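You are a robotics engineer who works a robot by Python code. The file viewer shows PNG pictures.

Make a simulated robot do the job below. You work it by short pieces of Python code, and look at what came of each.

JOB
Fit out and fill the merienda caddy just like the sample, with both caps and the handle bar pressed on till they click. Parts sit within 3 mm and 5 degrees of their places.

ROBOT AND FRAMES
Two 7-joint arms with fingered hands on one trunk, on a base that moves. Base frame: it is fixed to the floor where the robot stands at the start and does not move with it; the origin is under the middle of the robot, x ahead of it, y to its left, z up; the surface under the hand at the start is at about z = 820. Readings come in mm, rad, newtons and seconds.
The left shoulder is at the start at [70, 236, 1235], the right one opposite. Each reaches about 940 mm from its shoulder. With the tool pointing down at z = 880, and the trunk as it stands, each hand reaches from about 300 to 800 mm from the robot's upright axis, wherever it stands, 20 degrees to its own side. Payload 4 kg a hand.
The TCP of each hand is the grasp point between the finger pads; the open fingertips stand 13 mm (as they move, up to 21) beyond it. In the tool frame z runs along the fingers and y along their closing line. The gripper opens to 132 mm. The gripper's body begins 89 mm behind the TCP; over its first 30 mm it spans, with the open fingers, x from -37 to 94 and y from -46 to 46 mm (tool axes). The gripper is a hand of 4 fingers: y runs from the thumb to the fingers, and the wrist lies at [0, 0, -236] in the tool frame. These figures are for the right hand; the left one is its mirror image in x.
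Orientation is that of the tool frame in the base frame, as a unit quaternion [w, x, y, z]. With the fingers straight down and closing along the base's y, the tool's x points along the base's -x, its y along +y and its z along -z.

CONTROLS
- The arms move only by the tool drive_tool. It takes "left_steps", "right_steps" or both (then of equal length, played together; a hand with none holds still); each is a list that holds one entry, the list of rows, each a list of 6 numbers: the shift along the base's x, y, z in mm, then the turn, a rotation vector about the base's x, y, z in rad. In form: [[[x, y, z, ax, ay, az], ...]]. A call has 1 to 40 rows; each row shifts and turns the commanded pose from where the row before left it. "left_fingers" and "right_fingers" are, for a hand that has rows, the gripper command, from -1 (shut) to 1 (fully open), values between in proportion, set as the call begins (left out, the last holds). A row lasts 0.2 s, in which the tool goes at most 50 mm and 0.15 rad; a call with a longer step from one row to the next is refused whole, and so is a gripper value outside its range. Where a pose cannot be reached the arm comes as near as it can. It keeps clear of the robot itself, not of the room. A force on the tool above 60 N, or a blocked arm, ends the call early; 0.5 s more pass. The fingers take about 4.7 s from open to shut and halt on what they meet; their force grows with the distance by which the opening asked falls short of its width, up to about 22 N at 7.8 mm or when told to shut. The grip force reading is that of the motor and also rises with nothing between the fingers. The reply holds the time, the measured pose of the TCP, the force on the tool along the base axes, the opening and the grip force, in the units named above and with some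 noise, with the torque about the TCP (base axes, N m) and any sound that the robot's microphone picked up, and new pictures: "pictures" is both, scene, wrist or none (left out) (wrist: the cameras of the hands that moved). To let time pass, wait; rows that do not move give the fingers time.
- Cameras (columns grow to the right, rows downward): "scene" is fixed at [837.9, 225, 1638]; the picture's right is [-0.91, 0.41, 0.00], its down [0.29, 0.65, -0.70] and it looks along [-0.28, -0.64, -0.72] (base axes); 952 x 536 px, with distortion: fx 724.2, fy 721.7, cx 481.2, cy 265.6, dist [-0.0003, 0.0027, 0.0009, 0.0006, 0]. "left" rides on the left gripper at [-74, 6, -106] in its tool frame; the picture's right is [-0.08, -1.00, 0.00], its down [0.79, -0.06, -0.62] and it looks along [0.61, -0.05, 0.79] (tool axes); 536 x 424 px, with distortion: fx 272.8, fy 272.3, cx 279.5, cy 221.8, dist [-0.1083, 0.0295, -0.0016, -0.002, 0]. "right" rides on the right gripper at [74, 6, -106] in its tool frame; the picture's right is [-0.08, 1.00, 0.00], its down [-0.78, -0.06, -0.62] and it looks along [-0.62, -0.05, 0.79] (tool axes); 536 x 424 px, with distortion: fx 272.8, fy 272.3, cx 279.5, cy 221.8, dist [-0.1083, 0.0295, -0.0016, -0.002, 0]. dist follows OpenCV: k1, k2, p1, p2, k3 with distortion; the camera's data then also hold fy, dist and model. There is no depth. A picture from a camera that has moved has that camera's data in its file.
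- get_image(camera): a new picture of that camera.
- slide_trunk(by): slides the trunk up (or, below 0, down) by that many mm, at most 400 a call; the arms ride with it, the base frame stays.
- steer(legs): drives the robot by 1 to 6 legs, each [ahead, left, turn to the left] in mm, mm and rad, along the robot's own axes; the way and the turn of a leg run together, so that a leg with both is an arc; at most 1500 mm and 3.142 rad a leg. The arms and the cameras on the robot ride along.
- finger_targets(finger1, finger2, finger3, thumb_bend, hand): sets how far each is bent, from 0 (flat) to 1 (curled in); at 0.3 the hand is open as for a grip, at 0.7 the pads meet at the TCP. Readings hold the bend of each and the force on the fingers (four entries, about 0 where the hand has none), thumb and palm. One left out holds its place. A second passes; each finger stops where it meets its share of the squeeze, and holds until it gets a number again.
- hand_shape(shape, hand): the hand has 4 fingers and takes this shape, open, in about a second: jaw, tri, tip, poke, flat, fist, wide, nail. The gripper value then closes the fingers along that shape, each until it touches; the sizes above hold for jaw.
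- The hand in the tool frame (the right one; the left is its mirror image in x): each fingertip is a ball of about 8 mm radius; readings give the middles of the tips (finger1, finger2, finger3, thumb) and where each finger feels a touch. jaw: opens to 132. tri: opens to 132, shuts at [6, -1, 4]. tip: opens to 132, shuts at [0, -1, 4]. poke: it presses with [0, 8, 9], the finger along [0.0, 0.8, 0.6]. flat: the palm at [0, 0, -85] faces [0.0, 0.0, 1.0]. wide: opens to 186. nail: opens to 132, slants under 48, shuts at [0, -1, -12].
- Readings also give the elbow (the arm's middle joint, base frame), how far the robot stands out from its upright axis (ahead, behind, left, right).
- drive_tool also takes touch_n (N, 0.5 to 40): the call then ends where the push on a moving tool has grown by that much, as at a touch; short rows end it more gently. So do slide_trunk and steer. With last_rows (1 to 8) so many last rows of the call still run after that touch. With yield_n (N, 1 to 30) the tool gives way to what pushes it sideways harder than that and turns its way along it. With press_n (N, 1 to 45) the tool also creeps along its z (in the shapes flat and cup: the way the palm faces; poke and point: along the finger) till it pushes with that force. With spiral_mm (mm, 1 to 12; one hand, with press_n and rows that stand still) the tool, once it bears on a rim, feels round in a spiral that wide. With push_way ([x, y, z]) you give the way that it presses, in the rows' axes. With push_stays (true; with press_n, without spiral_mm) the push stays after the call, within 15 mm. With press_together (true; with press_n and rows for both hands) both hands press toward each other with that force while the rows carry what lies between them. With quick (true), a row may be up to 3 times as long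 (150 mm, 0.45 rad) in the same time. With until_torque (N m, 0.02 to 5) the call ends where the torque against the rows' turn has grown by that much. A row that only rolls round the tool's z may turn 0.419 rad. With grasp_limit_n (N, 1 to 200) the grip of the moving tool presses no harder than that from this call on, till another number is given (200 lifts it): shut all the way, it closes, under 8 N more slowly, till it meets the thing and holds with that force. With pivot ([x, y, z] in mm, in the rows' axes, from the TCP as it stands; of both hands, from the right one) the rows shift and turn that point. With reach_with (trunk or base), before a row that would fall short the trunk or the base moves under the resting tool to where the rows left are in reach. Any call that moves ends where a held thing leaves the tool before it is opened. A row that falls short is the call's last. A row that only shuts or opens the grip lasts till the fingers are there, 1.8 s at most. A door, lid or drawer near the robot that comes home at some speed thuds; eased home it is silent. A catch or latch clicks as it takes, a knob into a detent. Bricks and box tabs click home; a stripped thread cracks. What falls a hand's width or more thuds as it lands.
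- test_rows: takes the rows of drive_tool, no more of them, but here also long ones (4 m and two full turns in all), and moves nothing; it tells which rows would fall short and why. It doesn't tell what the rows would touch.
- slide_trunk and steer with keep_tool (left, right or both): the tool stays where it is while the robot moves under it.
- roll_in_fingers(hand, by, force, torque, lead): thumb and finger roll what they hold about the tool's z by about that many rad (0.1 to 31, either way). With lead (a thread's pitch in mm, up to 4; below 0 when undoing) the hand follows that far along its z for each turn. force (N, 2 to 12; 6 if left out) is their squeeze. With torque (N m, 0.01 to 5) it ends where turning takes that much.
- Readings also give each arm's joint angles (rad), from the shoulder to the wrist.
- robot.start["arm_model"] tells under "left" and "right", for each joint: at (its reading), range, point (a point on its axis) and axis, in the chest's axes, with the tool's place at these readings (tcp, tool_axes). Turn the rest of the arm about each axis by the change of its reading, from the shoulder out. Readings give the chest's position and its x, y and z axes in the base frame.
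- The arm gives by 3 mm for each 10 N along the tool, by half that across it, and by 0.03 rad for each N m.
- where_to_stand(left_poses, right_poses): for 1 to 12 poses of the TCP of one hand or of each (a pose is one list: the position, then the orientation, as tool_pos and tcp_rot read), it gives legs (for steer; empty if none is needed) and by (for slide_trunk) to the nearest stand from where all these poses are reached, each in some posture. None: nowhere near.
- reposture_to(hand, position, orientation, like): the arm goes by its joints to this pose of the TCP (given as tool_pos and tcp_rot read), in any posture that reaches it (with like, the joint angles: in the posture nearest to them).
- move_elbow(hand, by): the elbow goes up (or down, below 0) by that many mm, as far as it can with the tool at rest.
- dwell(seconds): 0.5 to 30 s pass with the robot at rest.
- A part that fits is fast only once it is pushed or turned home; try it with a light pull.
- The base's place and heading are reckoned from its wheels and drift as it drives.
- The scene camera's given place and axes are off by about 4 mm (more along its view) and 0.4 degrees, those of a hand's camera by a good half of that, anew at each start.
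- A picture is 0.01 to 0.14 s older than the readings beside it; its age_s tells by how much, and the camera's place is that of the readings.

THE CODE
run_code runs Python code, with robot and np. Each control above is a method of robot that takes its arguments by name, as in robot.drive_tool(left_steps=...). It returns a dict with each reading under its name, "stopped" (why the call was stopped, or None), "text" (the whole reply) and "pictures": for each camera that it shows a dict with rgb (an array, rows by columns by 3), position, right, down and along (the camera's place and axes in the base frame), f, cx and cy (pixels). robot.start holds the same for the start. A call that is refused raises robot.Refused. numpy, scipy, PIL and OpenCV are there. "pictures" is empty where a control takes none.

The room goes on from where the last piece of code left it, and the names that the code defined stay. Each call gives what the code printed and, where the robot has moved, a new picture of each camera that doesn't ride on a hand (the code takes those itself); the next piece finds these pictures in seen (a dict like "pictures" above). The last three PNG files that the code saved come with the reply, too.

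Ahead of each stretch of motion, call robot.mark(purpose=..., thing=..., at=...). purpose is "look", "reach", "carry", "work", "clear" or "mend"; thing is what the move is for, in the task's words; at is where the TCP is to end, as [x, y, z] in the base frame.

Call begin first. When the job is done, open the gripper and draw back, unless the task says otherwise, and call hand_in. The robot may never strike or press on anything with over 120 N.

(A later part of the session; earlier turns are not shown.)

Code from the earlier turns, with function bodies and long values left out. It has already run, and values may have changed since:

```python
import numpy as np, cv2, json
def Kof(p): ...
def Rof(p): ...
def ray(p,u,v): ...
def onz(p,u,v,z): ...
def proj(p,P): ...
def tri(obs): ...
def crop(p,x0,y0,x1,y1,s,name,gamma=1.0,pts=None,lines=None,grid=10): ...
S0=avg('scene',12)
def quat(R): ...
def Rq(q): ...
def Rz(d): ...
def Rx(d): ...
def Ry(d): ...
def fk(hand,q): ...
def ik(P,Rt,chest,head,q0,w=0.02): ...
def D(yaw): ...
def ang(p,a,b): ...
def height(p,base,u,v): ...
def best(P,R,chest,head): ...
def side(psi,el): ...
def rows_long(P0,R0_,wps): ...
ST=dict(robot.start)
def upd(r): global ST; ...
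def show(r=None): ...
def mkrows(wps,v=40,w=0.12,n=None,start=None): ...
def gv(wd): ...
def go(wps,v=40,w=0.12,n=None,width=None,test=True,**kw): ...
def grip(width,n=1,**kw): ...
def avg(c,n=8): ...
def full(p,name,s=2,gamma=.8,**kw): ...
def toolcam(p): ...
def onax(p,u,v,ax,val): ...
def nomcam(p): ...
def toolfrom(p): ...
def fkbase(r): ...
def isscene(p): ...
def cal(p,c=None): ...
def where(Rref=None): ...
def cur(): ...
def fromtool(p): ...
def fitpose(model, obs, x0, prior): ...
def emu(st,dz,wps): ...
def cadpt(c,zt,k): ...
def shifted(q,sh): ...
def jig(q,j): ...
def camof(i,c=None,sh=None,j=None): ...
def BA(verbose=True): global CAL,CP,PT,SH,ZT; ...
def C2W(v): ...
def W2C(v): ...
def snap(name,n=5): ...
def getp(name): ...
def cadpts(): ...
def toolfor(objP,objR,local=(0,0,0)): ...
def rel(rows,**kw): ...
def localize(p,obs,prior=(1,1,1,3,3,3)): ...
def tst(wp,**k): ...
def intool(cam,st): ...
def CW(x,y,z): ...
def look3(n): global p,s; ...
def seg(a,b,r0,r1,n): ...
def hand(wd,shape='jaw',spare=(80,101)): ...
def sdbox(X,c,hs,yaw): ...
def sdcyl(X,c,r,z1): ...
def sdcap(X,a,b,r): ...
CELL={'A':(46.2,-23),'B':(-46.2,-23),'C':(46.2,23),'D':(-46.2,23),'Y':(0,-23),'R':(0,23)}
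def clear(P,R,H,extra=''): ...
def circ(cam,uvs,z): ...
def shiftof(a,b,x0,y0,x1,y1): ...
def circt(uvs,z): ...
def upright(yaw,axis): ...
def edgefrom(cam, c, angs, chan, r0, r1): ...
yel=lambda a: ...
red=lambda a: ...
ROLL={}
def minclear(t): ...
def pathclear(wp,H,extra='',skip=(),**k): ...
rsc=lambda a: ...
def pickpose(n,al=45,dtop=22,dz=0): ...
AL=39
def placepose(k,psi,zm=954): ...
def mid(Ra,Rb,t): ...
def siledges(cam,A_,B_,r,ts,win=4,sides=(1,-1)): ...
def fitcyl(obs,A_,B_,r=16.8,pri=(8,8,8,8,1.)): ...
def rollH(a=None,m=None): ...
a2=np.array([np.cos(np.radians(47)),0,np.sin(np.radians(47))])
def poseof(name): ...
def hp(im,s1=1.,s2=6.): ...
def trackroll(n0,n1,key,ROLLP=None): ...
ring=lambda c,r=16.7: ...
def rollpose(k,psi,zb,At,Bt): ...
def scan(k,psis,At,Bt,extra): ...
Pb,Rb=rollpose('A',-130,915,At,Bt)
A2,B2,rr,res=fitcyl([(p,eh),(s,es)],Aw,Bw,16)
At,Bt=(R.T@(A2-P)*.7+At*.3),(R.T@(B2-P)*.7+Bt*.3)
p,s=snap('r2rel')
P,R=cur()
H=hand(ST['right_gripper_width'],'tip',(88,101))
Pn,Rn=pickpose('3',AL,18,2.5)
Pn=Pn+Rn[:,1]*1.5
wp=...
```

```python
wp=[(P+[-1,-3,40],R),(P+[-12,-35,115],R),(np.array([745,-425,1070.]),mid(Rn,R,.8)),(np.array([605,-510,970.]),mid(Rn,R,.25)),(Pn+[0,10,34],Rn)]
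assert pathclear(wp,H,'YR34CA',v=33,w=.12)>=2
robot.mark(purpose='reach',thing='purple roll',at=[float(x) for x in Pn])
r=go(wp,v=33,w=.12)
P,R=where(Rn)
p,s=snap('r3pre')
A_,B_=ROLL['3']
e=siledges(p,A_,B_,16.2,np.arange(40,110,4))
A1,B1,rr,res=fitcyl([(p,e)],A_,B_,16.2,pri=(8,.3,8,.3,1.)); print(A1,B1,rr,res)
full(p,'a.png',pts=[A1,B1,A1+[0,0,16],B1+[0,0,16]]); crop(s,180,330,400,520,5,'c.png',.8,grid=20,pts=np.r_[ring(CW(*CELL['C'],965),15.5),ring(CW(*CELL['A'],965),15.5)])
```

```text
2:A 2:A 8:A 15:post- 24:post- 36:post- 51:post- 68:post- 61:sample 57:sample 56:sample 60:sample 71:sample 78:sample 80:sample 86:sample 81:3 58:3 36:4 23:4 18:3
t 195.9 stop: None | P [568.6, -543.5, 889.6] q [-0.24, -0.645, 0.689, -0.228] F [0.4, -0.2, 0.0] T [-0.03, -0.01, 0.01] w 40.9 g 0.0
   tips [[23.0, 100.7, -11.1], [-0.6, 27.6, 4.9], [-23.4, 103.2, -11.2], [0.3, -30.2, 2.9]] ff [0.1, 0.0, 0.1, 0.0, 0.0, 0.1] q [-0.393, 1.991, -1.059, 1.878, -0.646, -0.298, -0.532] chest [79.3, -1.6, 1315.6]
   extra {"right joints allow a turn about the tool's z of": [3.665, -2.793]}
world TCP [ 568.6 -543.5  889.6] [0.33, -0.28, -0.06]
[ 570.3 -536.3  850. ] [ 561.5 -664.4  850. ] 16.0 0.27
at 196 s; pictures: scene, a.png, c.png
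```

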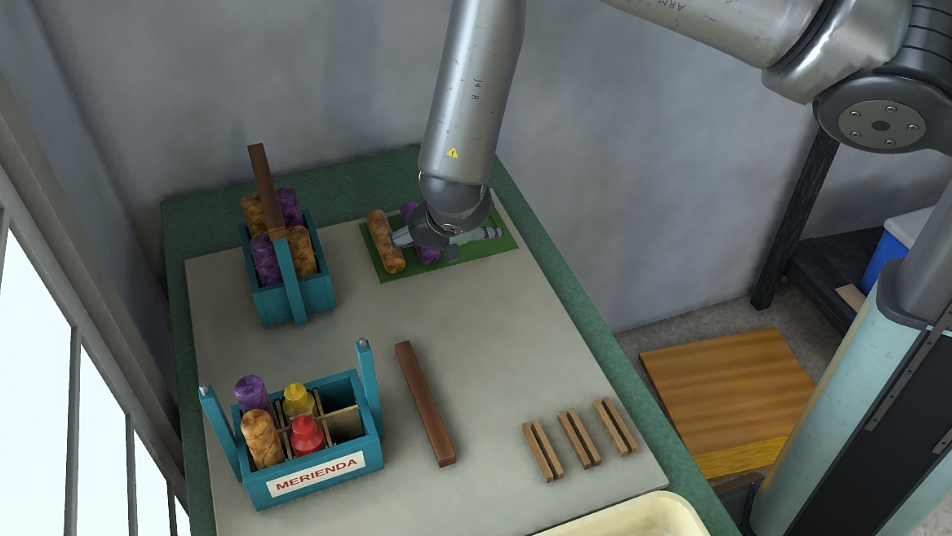

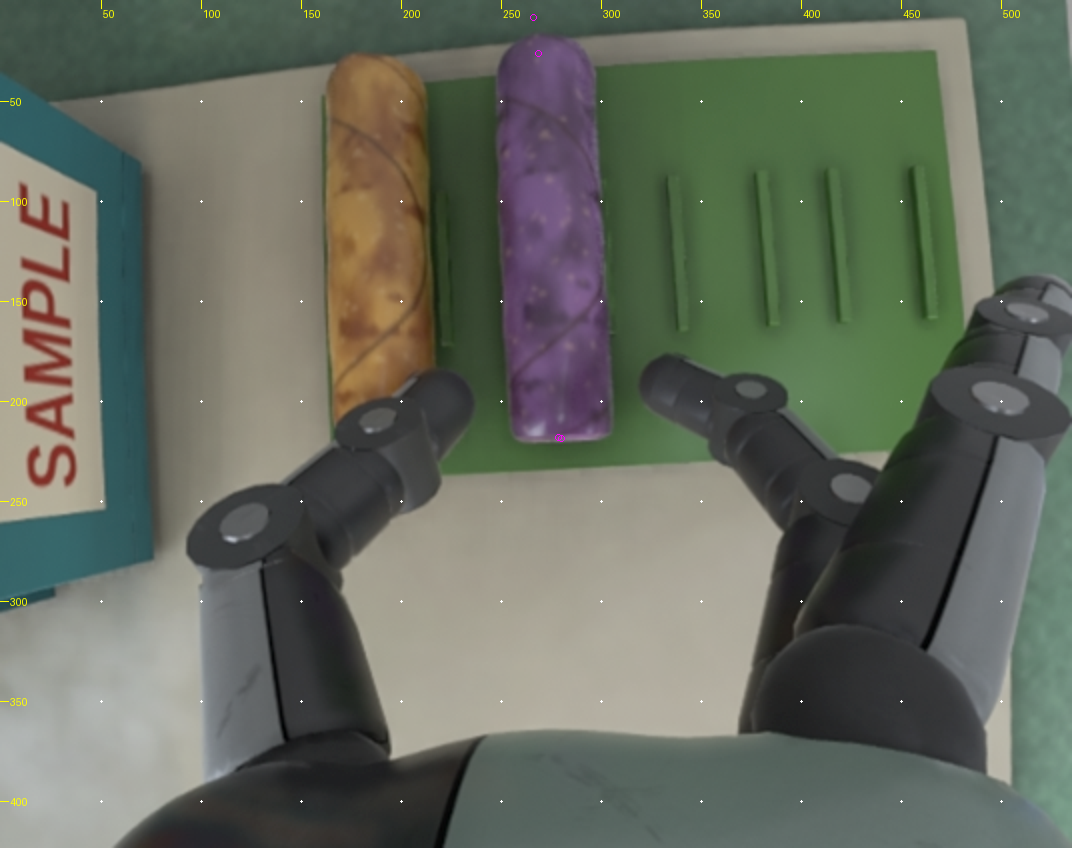

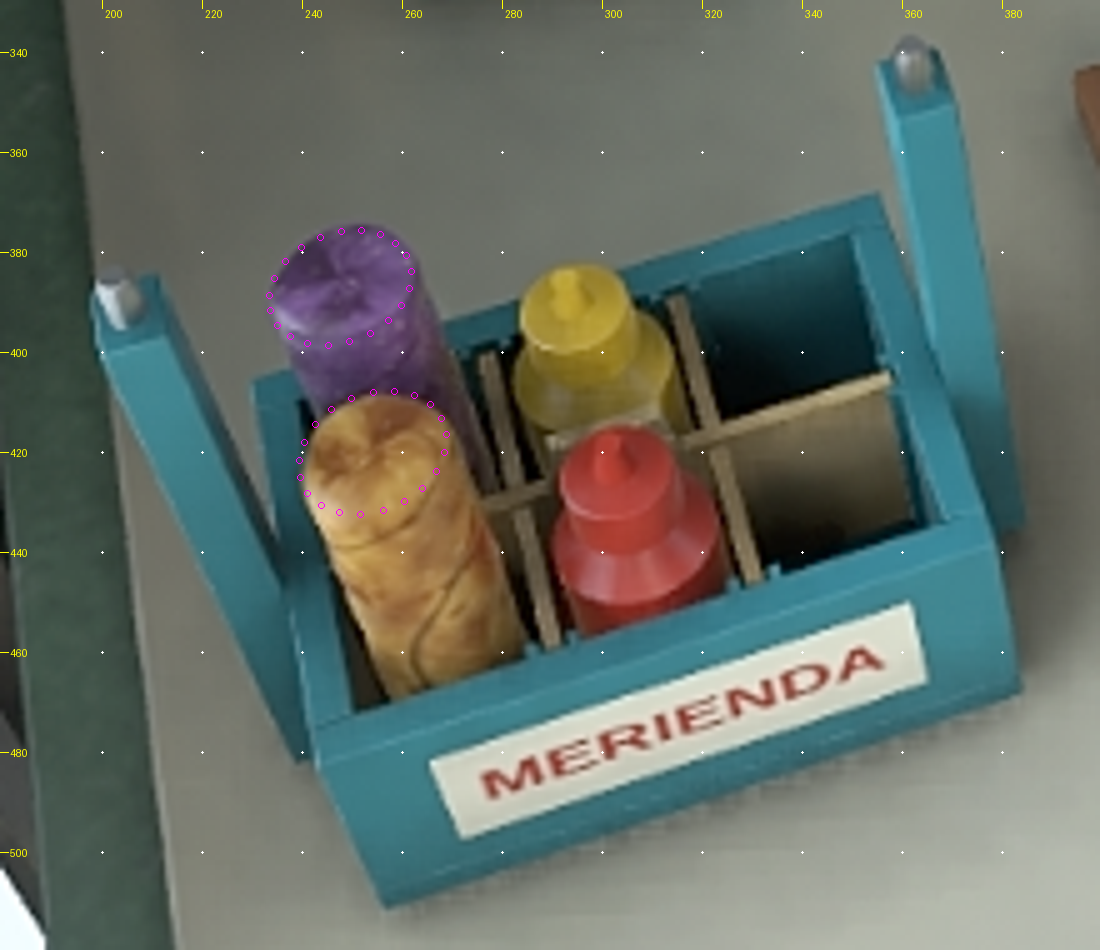

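```python
ROLL['3']=(np.array([570.7,-536.3,850.]),np.array([561.9,-664.4,850.]))
Pn,Rn=pickpose('3',AL,19,3.0); Pn=Pn+Rn[:,1]*1.5
print(Pn)
wp=[(Pn+[0,3,14],Rn),(Pn,Rn)]
pathclear(wp,hand(38,'tip',(101,)),'34',v=8)
r=go(wp,v=8,width=37.5)
P,R=where(Rn)
p,s=snap('r3at')
A_,B_=ROLL['3']
e=siledges(p,A_,B_,16.2,np.arange(35,100,4))
A1,B1,rr,res=fitcyl([(p,e)],A_,B_,16.2,pri=(8,.3,8,.3,1.)); print(A1,B1,rr,res,R.T@(A1-P),R.T@(B1-P))
full(p,'a.png',pts=[A1])
At,Bt=R.T@(A1-P),R.T@(B1-P); At[1]=-.6
scan('D',range(-175,-135,5),At,Bt,'YRCA')
```

```text
[ 568.1 -552.6  856.1]
16:3 13:3 7:3 3:3 0:3 -1:3 -1:3
t 197.6 stop: None | P [568.3, -551.2, 856.7] q [-0.245, -0.644, 0.687, -0.23] F [-0.7, 0.4, 0.4] T [0.02, -0.01, 0.03] w 38.4 g 0.1
   tips [[23.2, 99.7, -10.3], [-0.6, 24.9, 5.5], [-23.4, 103.2, -11.2], [-0.1, -27.7, 2.6]] ff [0.1, 0.0, 0.0, 0.1, 0.5, 0.0] q [-0.417, 1.881, -1.016, 1.787, -0.679, -0.332, -0.56] chest [79.5, -1.8, 1315.6]
   extra {'right_touch': [None, None, None, [-4.2, -45.3, -11.5]], "right joints allow a turn about the tool's z of": [3.665, -2.618]}
world TCP [ 568.3 -551.2  856.7] [-0.28, -0.01, 0.24]
[ 571.3 -536.3  850. ] [ 560.6 -664.3  850. ] 16.5 0.2 [-15.9  -2.1  -4.3] [83.5  0.4 77. ]
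D -175 [(1.9, 'post-'), (3.7, 'post-')]
D -170 [(5.7, 'post-'), (6.7, 'post-')]
D -165 [(9.1, 'post-'), (9.5, 'post-')]
D -160 [(10.9, 'post-'), (10.9, 'post-')]
D -155 [(10.0, 'post-'), (10.0, 'post-')]
D -150 [(9.8, 'post-'), (9.8, 'post-')]
D -145 [(10.2, 'post-'), (10.2, 'post-')]
D -140 [(8.4, 'post-'), (9.3, 'post-')]
at 198 s; pictures: scene, a.png
```

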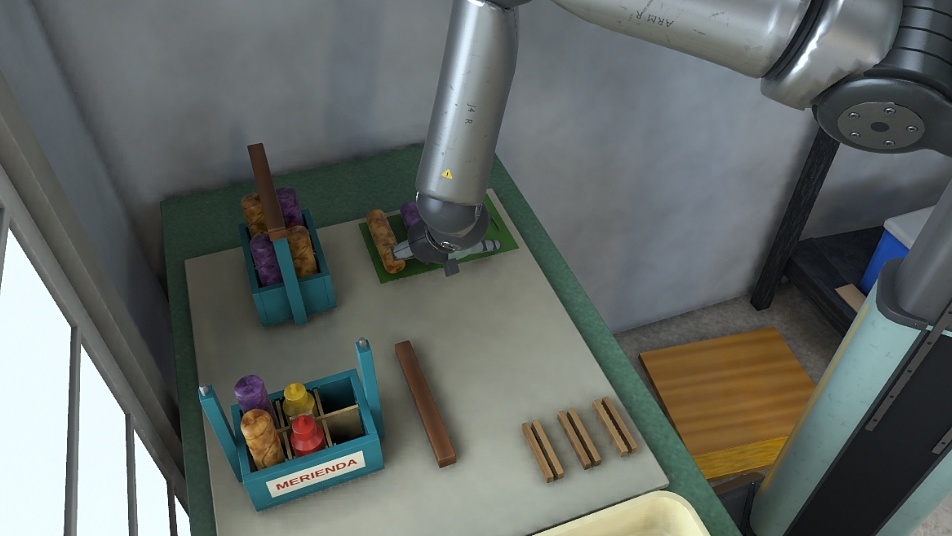

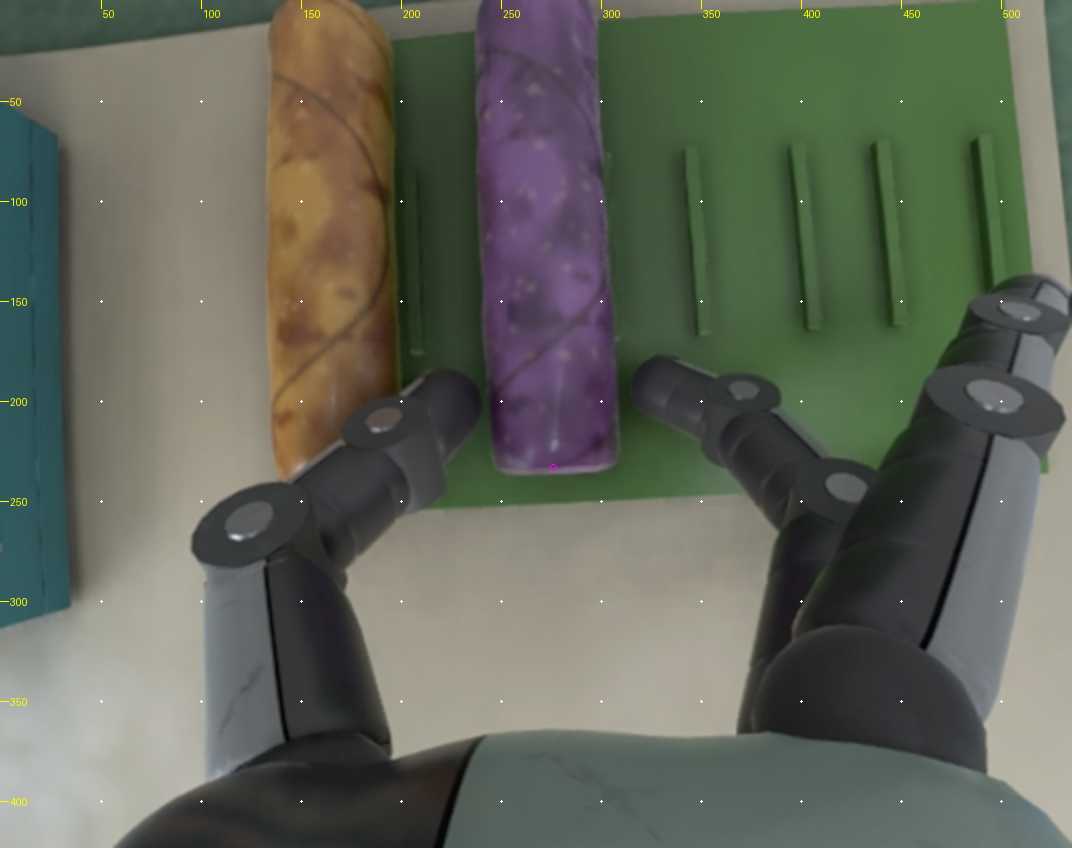

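```python
P0,R0=cur(); P0=P0+[0,0,-1]
At,Bt=R0.T@(A1-P0),R0.T@(B1-P0); At[1]=-.9; print(At,Bt)
Pb,Rb=rollpose('D',-152,915,At,Bt); Pd,_=rollpose('D',-152,840,At,Bt)
H=np.r_[hand(30,'tip',(77,88)),rollH(),rollH(a2*.3+.7*np.array([.777,0,.629]))]
wp=[(P0+[0,0,50],mid(R0,Rb,.1)),(np.array([615,-485,1015.]),mid(R0,Rb,.45)),(np.array([755,-385,1092.]),mid(R0,Rb,.9)),(Pb+[14,-35,62],Rb),(Pb+[3,-2,32],Rb),(Pb+[0,0,2],Rb)]
print(Pb,tst(wp+[(Pd,Rb)],v=28,w=.1)); print(pathclear(wp,H,'YRCA4',v=28,w=.1))
```

```text
[-15.2  -0.9  -5.1] [84.1  0.4 76.2]
[ 777.  -268.2 1028.4] (27, 'every row is in reach')
-1:table 6:table 20:table 37:table 46:4 52:4 57:4 60:4 63:4 67:4 71:4 79:4 77:sample 66:sample 64:sample 64:sample 65:sample 62:post- 45:post- 35:post- 29:post- 22:post- 18:post- 13:R 13:R
-1
at 198 s; pictures: scene
```

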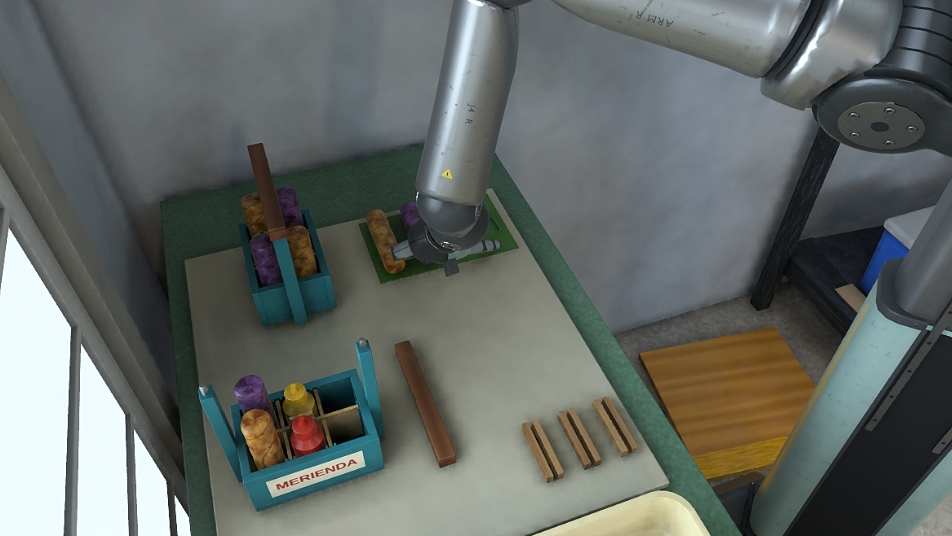

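```python
rows=mkrows(wp,v=28,w=.10,start=(P0,R0))
r=rel([[0,0,-1],[0,0,0],[0,0,0],[0,0,0]],width=0,grasp_limit_n=11)
ff=r['right_finger forces']
assert 26.5<r['right_gripper_width']<32 and ff[1]>7 and ff[4]>7
robot.mark(purpose='carry',thing='purple roll',at=[float(x) for x in Pd])
r=upd(robot.drive_tool(right_steps=[rows])); show(r)
P,R=where(Rb)
p,s=snap('r3mouth')
print(P+R@At,P+R@Bt,CW(*CELL['D'],900))
crop(s,270,300,400,450,7,'c.png',.8,grid=10,pts=np.r_[ring(P+R@At-[0,0,3],15.5),ring(P+R@Bt+[0,0,2],15.5),cadpts()]); full(p,'a.png',pts=cadpts())
```

```text
t 198.8 stop: None | P [570.0, -551.8, 853.8] q [-0.245, -0.644, 0.687, -0.23] F [-0.6, -0.3, -0.2] T [-0.01, 0.01, 0.02] w 30.2 g 10.9
   tips [[22.4, 93.6, -4.2], [0.8, 21.4, 5.1], [-23.5, 94.6, -6.1], [0.5, -23.5, 2.6]] ff [0.0, 8.7, 0.0, 0.0, 8.8, 0.1] q [-0.417, 1.876, -1.012, 1.782, -0.681, -0.332, -0.562] chest [79.5, -1.8, 1315.6]
   extra {'right_mean force': [0.03, 0.23, 0.42], 'right_touch': [None, [-0.2, 15.6, 5.0], None, [-0.3, -17.2, 3.3]], "right joints allow a turn about the tool's z of": [3.665, -2.618]}
t 204.3 stop: None | P [779.6, -269.7, 1028.3] q [0.417, -0.221, 0.876, 0.101] F [-0.2, -0.2, -1.4] T [0.01, -0.01, -0.02] w 29.4 g 10.8
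   tips [[23.3, 77.4, 4.2], [0.8, 21.4, 5.1], [-22.5, 77.9, 4.4], [0.5, -22.2, 3.5]] ff [0.0, 9.0, 0.0, 0.0, 9.0, 0.1] q [0.564, 2.185, -1.59, 2.046, 0.326, -0.04, 0.168] chest [79.0, -1.6, 1315.6]
   extra {'right_touch': [None, [0.6, 16.0, 5.1], None, [0.1, -15.9, 3.8]], "right joints allow a turn about the tool's z of": [2.967, -3.316]}
world TCP [ 779.6 -269.7 1028.3] [0.17, -0.01, 0.12]
[ 785.  -267.7 1043.3] [ 785.  -267.3  914.9] [ 782.3 -266.2  900. ]
at 204 s; pictures: scene, c.png, a.png
```

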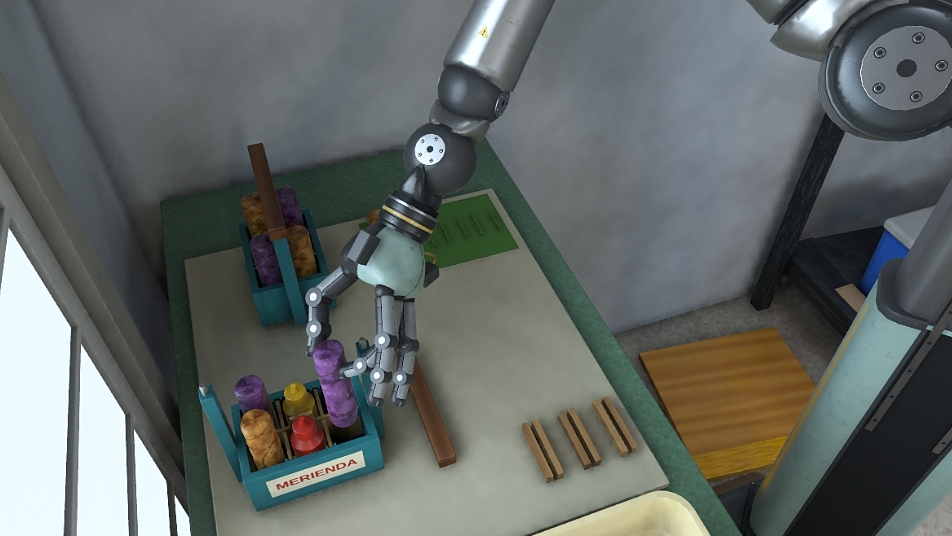

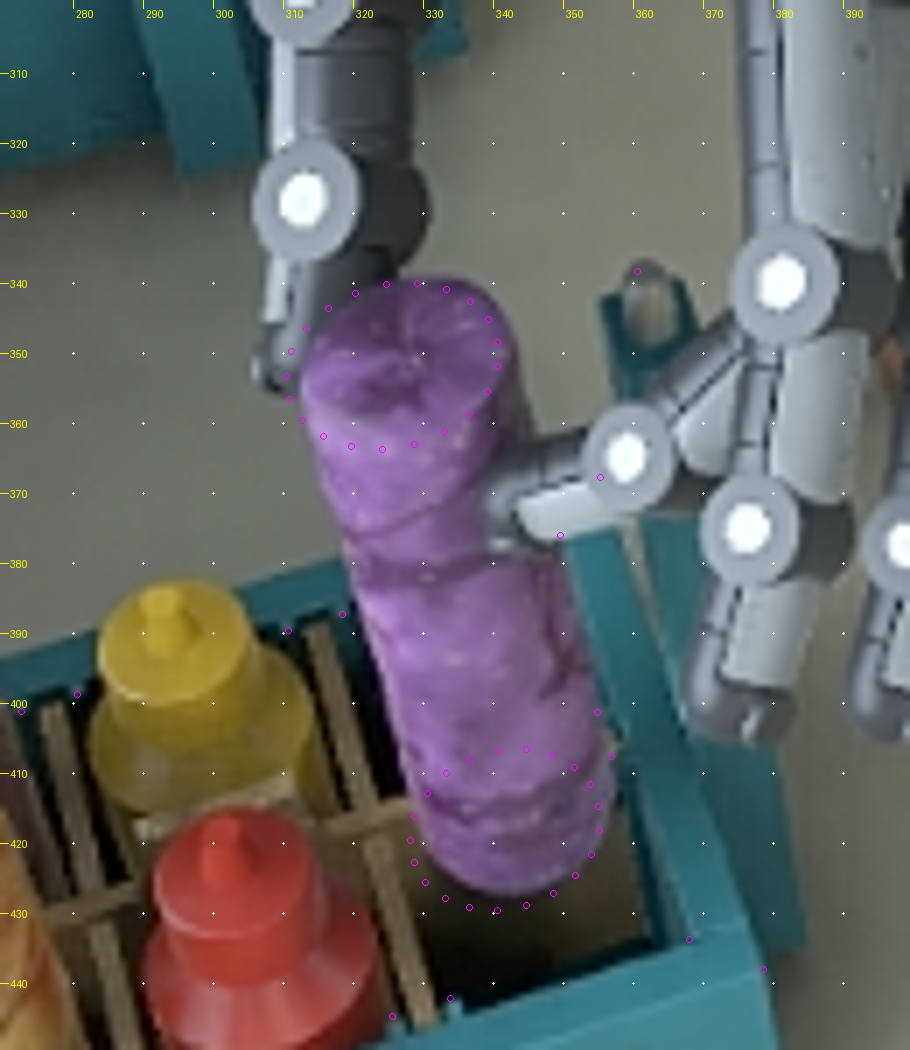

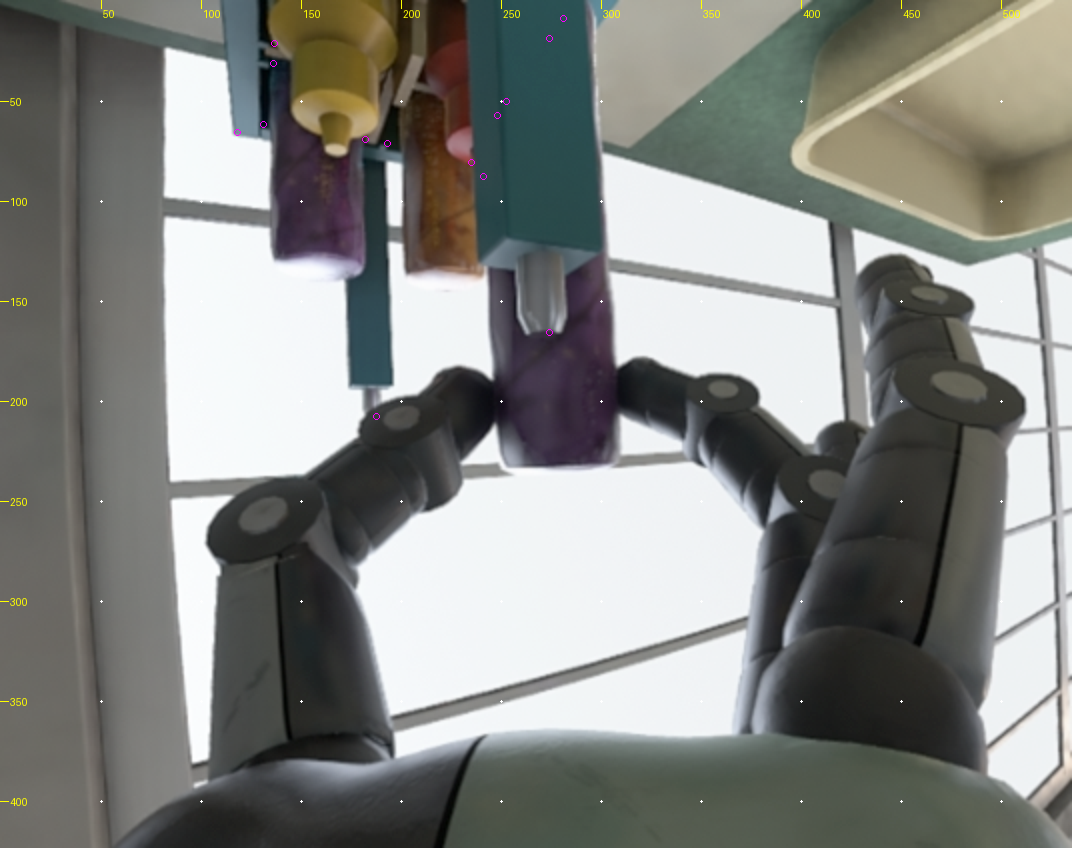

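```python
Pg=np.array([570.0,-551.8,853.8]); At,Bt=R0.T@(A1-Pg),R0.T@(B1-Pg); At[1]=-.6; Bt[1]=.6; print(At,Bt)
Aw,Bw=P+R@At,P+R@Bt
eh=siledges(p,Aw,Bw,16,np.arange(33,52,3))
es=siledges(s,Aw,Bw,16,np.arange(48,122,5),win=3)+siledges(s,Aw,Bw,16,[10,14],win=3)
A2,B2,rr,res=fitcyl([(p,eh),(s,es)],Aw,Bw,16,pri=(2,2,2,2,1)); print(Aw,Bw,'\n',A2,B2,rr,res)
u=R.T@(B2-A2); print(np.degrees(np.arctan2(u[2],u[0])),np.degrees(u[1]/129),R.T@(A2-P),R.T@(B2-P))
crop(s,270,300,400,450,7,'c.png',.8,grid=10,pts=np.r_[ring(A2-[0,0,3],15.5),ring(B2+[0,0,3],15.5),cadpts()])
crop(p,215,0,330,245,4,'a.png',.6,grid=20,pts=[A2+(B2-A2)*t+sg*16*R[:,1] for t in np.linspace(0,.9,12) for sg in (1,-1)])
```

```text
[-14.4  -0.6  -6.9] [85.   0.6 74.4]
[ 783.1 -268.4 1043.8] [ 783.2 -268.   915.4] 
 [ 783.  -269.  1043.8] [ 781.9 -266.4  915.4] 15.9 0.38
39.323691361255406 1.6789304266150753 [-14.1  -1.1  -7.2] [85.2  2.7 74.1]
at 204 s; pictures: c.png, a.png
```

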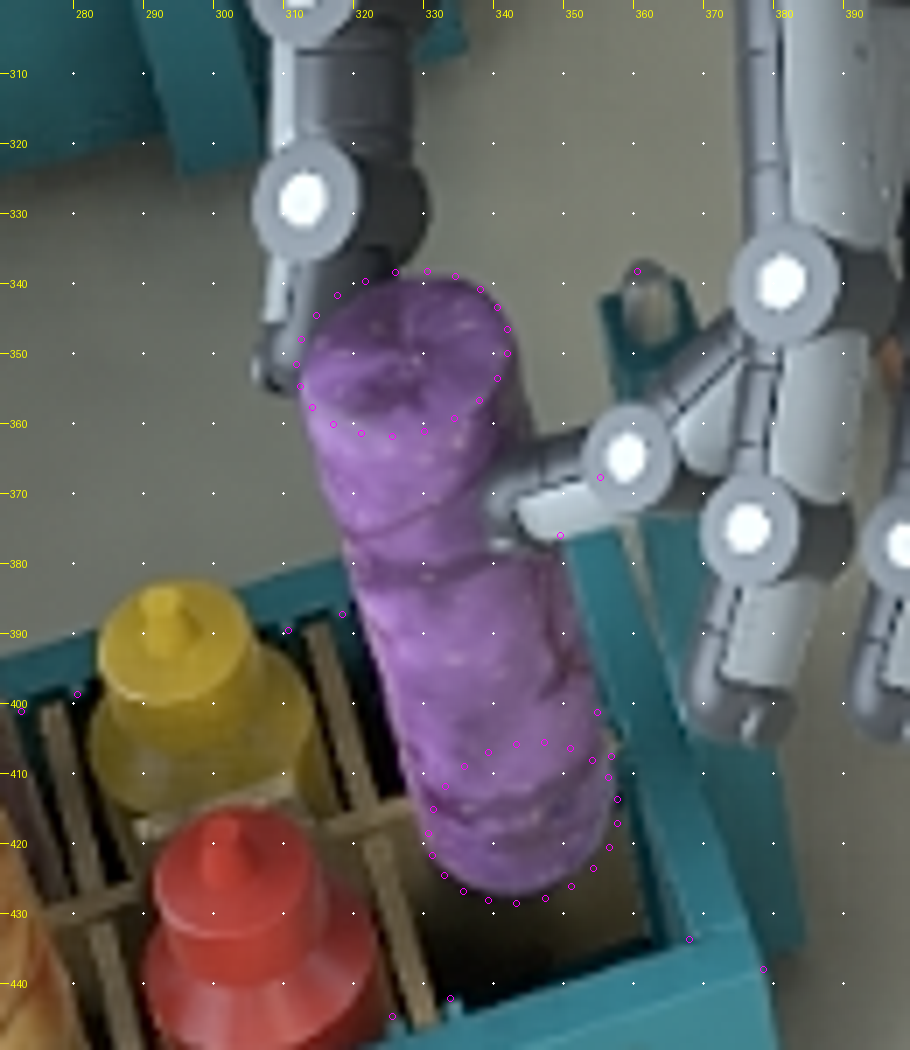

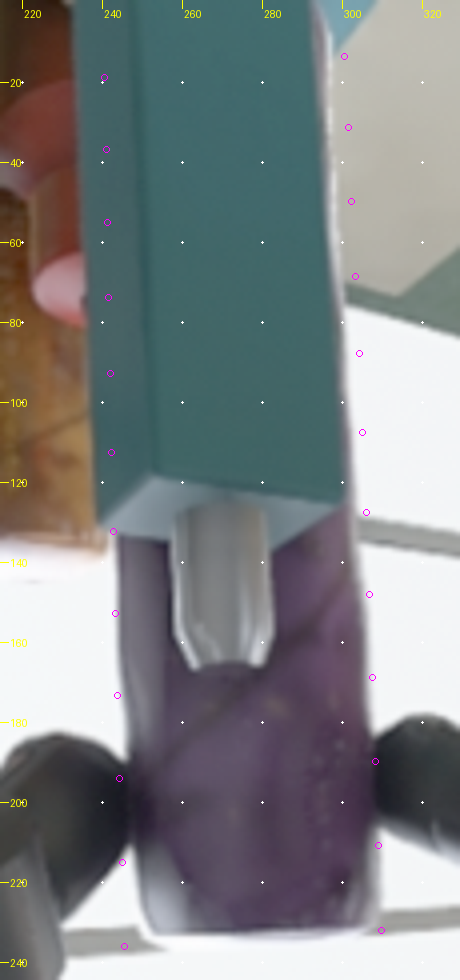

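```python
At,Bt=np.array([-14.2,-.7,-7.1]),np.array([85.1,.7,74.2])
r=rel([[-.3,1.0,-3],[-.1,.7,-4.8]]+[[0,0,-5]]*11,touch_n=3.5)
P,R=where(Rb); print(P+R@At,P+R@Bt,CW(*CELL['D'],840))
p,s=snap('r3in')
full(p,'a.png',pts=cadpts()); print(clear(P-[0,0,14],R,hand(42,'tip',(77,88,101)),'YRCA'))
```

```text
t 207.4 stop: None | P [779.2, -266.6, 965.8] q [0.416, -0.221, 0.876, 0.101] F [0.2, -0.5, -0.2] T [0.0, 0.0, 0.01] w 29.4 g 11.0
   tips [[23.3, 77.4, 4.2], [0.8, 21.4, 5.1], [-22.5, 77.9, 4.4], [0.5, -22.2, 3.5]] ff [0.0, 8.9, 0.0, 0.0, 9.0, 0.1] q [0.567, 2.025, -1.698, 1.958, 0.428, -0.094, 0.108] chest [79.4, -1.9, 1315.6]
   extra {'right_touch': [None, [-0.3, 16.0, 5.0], None, [0.4, -15.8, 2.3]], "right joints allow a turn about the tool's z of": [3.142, -3.316]}
world TCP [ 779.2 -266.6  965.8] [0.15, 0.09, 0.13]
[ 782.6 -265.5  981.3] [ 782.4 -265.   852.9] [ 782.3 -266.2  840. ]
(6.3, 'post-')
at 207 s; pictures: scene, a.png
```

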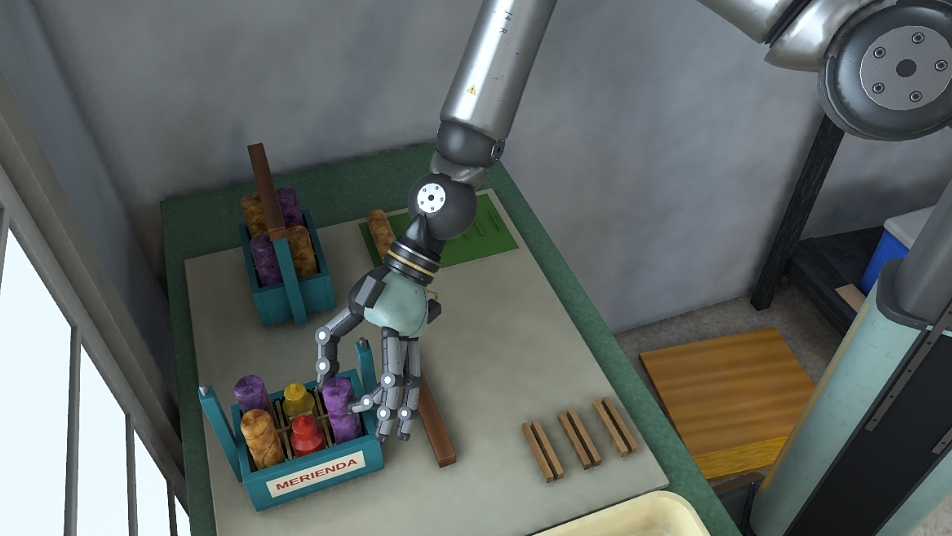

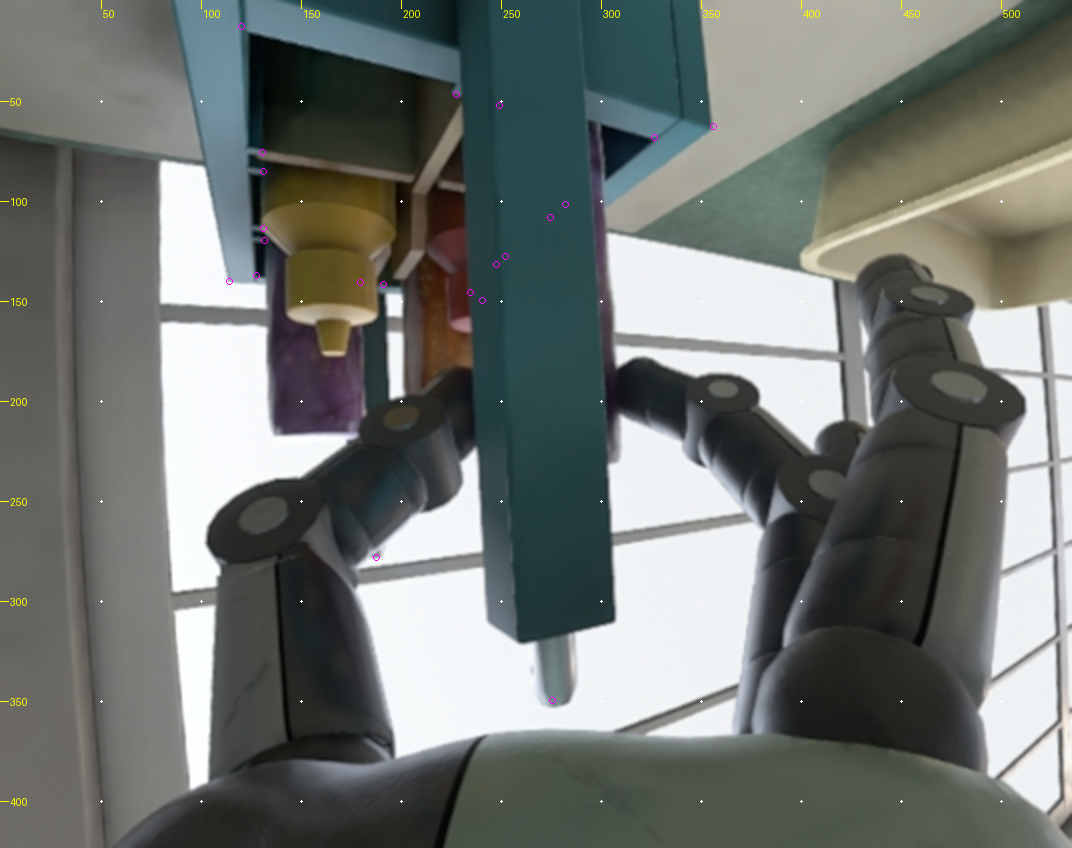

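```python
r=rel([[0,-.5,-3.5],[0,-.2,-3.3],[0,0,-2.6]]+[[0,0,-1.2]]*6,touch_n=2.0)
P,R=where(Rb); print(P+R@At,P+R@Bt,CW(*CELL['D'],840))
p,s=snap('r3down')
crop(s,270,320,420,460,7,'c.png',.8,grid=20,pts=np.r_[ring(CW(*CELL['D'],965),15.5),cadpts()]); full(p,'a.png',pts=cadpts())
```

```text
t 209.8 stop: stopped in row 9 (right hand): the force on the tool changed by as much as was asked; the commanded pose now lies on the row's line, as far along as the tool got | P [778.5, -267.5, 952.5] q [0.416, -0.221, 0.876, 0.101] F [-0.2, 0.7, -0.2] T [-0.01, 0.0, 0.0] w 29.4 g 10.7
   tips [[23.3, 77.4, 4.2], [-0.1, 22.1, 5.0], [-22.5, 77.9, 4.4], [0.1, -23.5, 1.8]] ff [0.1, 9.1, 0.1, 0.0, 9.1, 0.0] q [0.564, 1.99, -1.723, 1.934, 0.456, -0.101, 0.099] chest [79.4, -1.8, 1315.6]
   extra {'right_touch': [None, [0.6, 15.7, 4.5], None, [-0.4, -16.6, 2.2]], "right joints allow a turn about the tool's z of": [3.142, -3.142], 'stopped in row 9 (right hand)': "the force on the tool changed by as much as was asked; the commanded pose now lies on the row's line, as far along as the tool got"}
world TCP [ 778.5 -267.5  952.5] [0.15, 0.09, 0.13]
[ 781.9 -266.4  968. ] [ 781.7 -265.9  839.6] [ 782.3 -266.2  840. ]
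at 210 s; pictures: scene, c.png, a.png
```

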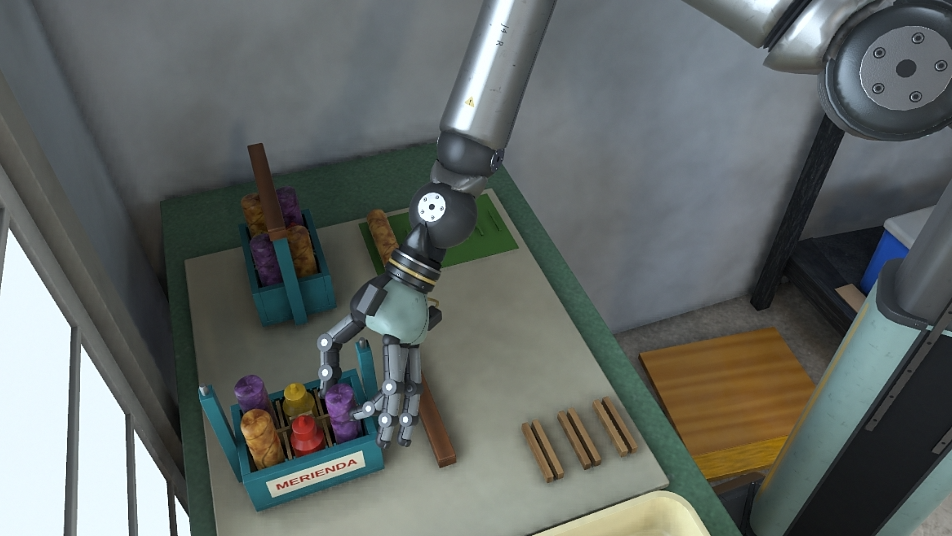

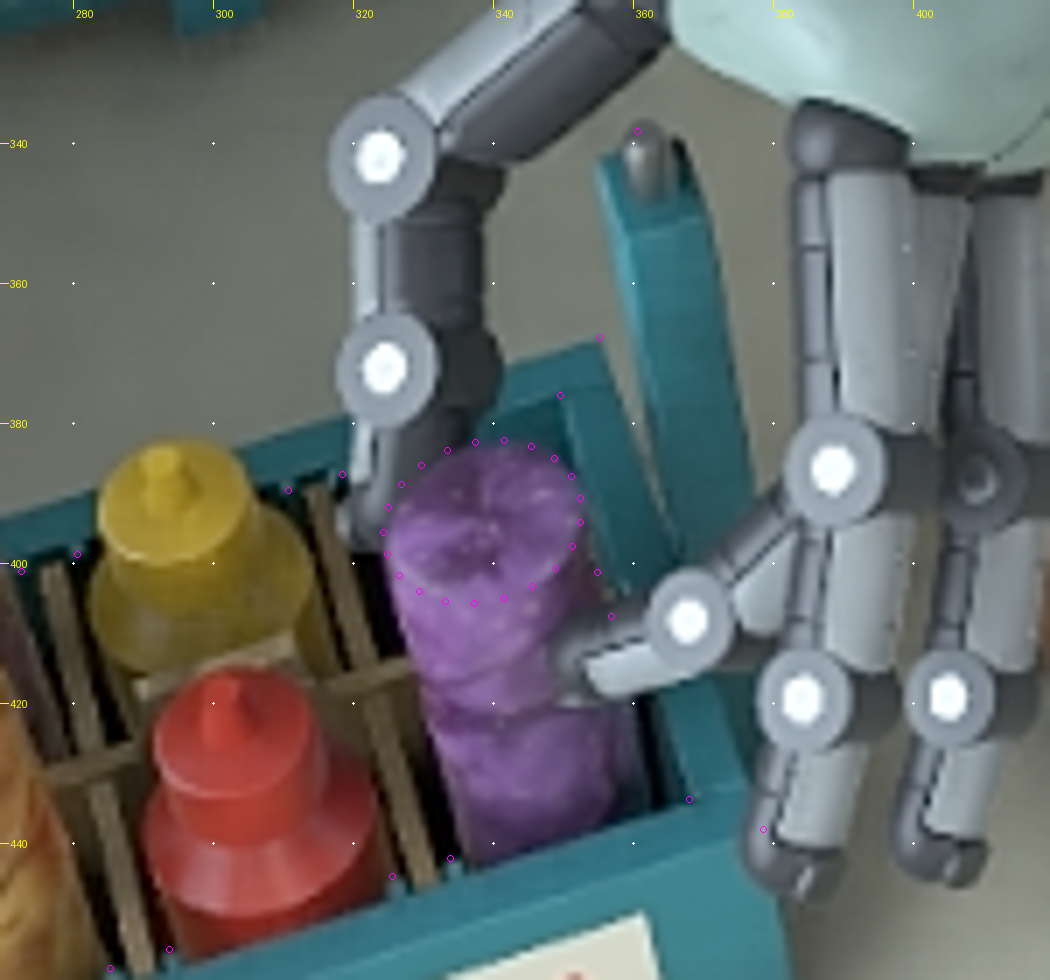

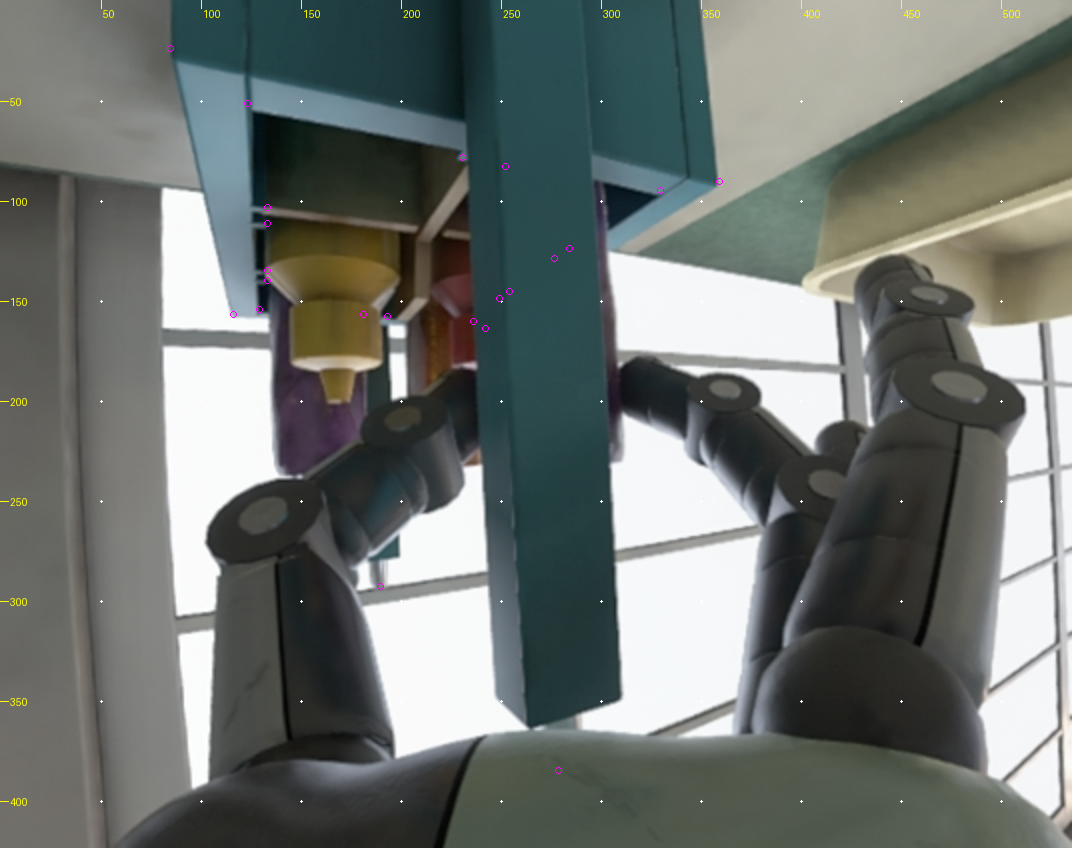

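```python
P,R=cur()
robot.mark(purpose='clear',thing='purple roll',at=[float(x) for x in P+[0,0,90]])
r=grip(42,n=2)
p,s=snap('r3rel')
crop(s,270,320,420,460,7,'c.png',.8,grid=20,pts=np.r_[ring(CW(*CELL['D'],965),15.5),cadpts()])
P,R=cur()
H=hand(ST['right_gripper_width'],'tip',(95,103))
ROLL['4']=(np.array([627.2,-539.9,850.]),np.array([617.8,-668,850.]))
Pn,Rn=pickpose('4',AL,18.5,1.5)
print(Pn)
wp=[(P+[0,0,40],R),(P+[-2,-2,88],R),(P+[-20,-45,122],mid(Rn,R,.95)),(np.array([690,-420,1045.]),mid(Rn,R,.62)),(np.array([638,-510,965.]),mid(Rn,R,.22)),(Pn+[0,10,34],Rn)]
print(tst(wp,v=33,w=.12)); print(pathclear(wp,H,'YR4CAD',v=33,w=.12))
```

```text
t 211.3 stop: None | P [778.5, -267.5, 952.7] q [0.416, -0.221, 0.876, 0.101] F [-0.7, -0.2, 0.9] T [-0.02, 0.01, -0.01] w 42.7 g 0.1
   tips [[22.7, 101.1, -11.2], [-1.1, 29.3, 4.3], [-22.9, 101.4, -11.2], [-0.1, -31.1, 4.1]] ff [0.0, 0.0, 0.0, 0.0, 0.0, 0.1] q [0.564, 1.99, -1.723, 1.934, 0.457, -0.101, 0.099] chest [79.2, -1.8, 1315.6]
   extra {'right_mean force': [-0.05, -0.06, -0.22], "right joints allow a turn about the tool's z of": [3.142, -3.142]}
[ 626.  -555.8  854.6]
(21, 'every row is in reach')
4:D 4:D 9:D 32:post- 38:post- 39:post- 42:post- 52:post- 72:post- 81:sample 75:sample 73:sample 74:sample 67:sample 63:sample 61:sample 54:sample 49:sample 36:4 24:4 20:4
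4
at 211 s; pictures: scene, c.png
```

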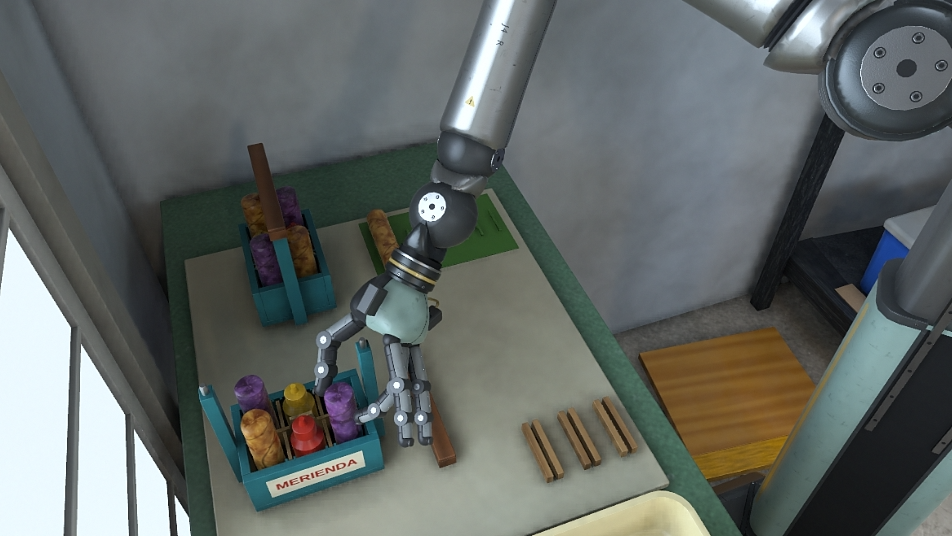

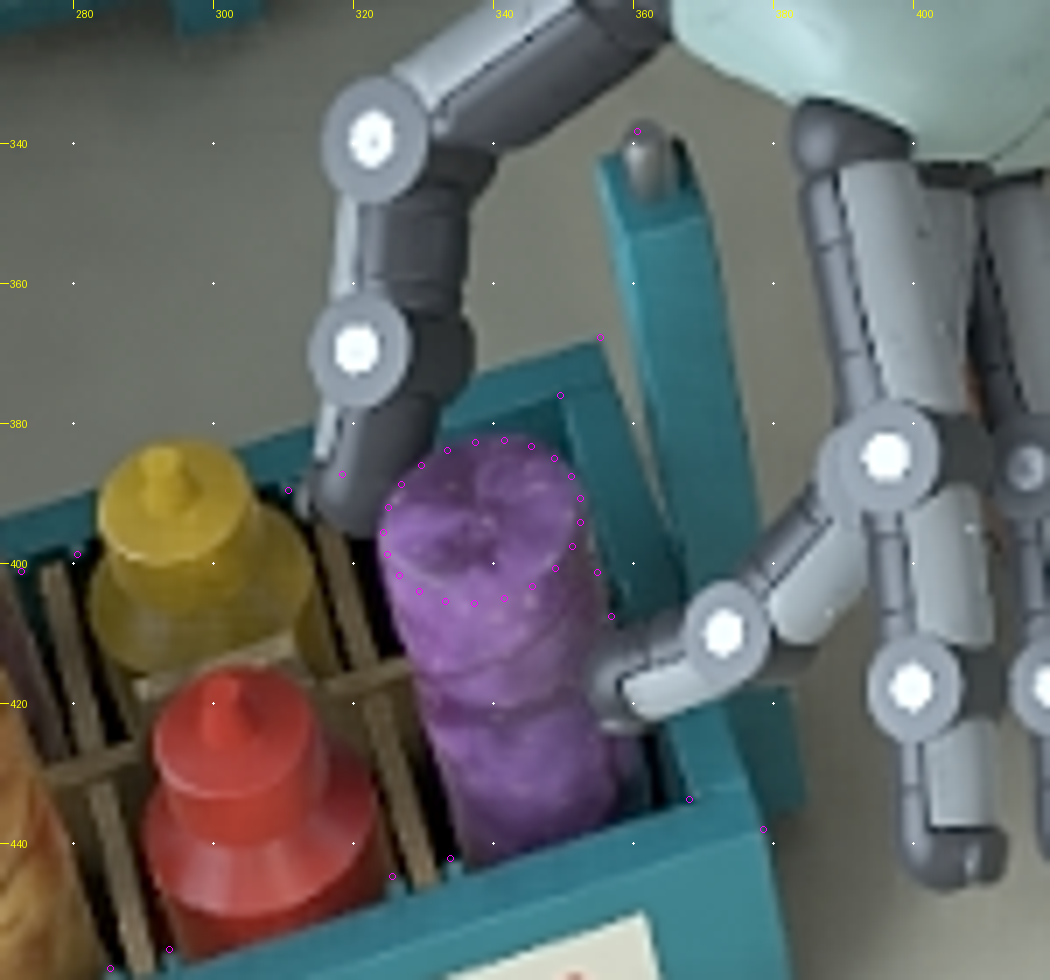

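```python
robot.mark(purpose='reach',thing='golden roll',at=[float(x) for x in Pn])
r=go(wp,v=31,w=.12)
P,R=where(Rn)
p,s=snap('r4pre')
A_,B_=ROLL['4']
e=siledges(p,A_,B_,16.2,np.arange(40,110,4))
A1,B1,rr,res=fitcyl([(p,e)],A_,B_,16.2,pri=(8,.3,8,.3,1.)); print(A1,B1,rr,res)
full(p,'a.png',pts=[A1,B1,A1+[0,0,16],B1+[0,0,16]]); crop(s,180,330,400,520,5,'c.png',.8,grid=20,pts=np.r_[ring(CW(*CELL['D'],965),15.5),ring(CW(*CELL['A'],965),15.5)])
```

```text
t 215.8 stop: None | P [623.0, -547.2, 888.4] q [-0.245, -0.64, 0.692, -0.226] F [0.1, -0.1, 0.3] T [0.02, 0.05, 0.0] w 42.6 g 0.1
   tips [[23.2, 101.9, -12.3], [-1.1, 29.3, 4.3], [-23.6, 102.1, -12.2], [-0.1, -31.1, 4.1]] ff [0.0, 0.1, 0.0, 0.0, 0.0, 0.1] q [-0.661, 2.019, -0.826, 1.721, -0.625, -0.136, -0.508] chest [79.8, -1.7, 1315.8]
   extra {"right joints allow a turn about the tool's z of": [3.665, -2.793]}
world TCP [ 623.  -547.2  888.4] [0.05, 0.04, -0.29]
[ 627.2 -539.9  850. ] [ 617.5 -668.   850. ] 16.6 0.18
at 216 s; pictures: scene, a.png, c.png
```

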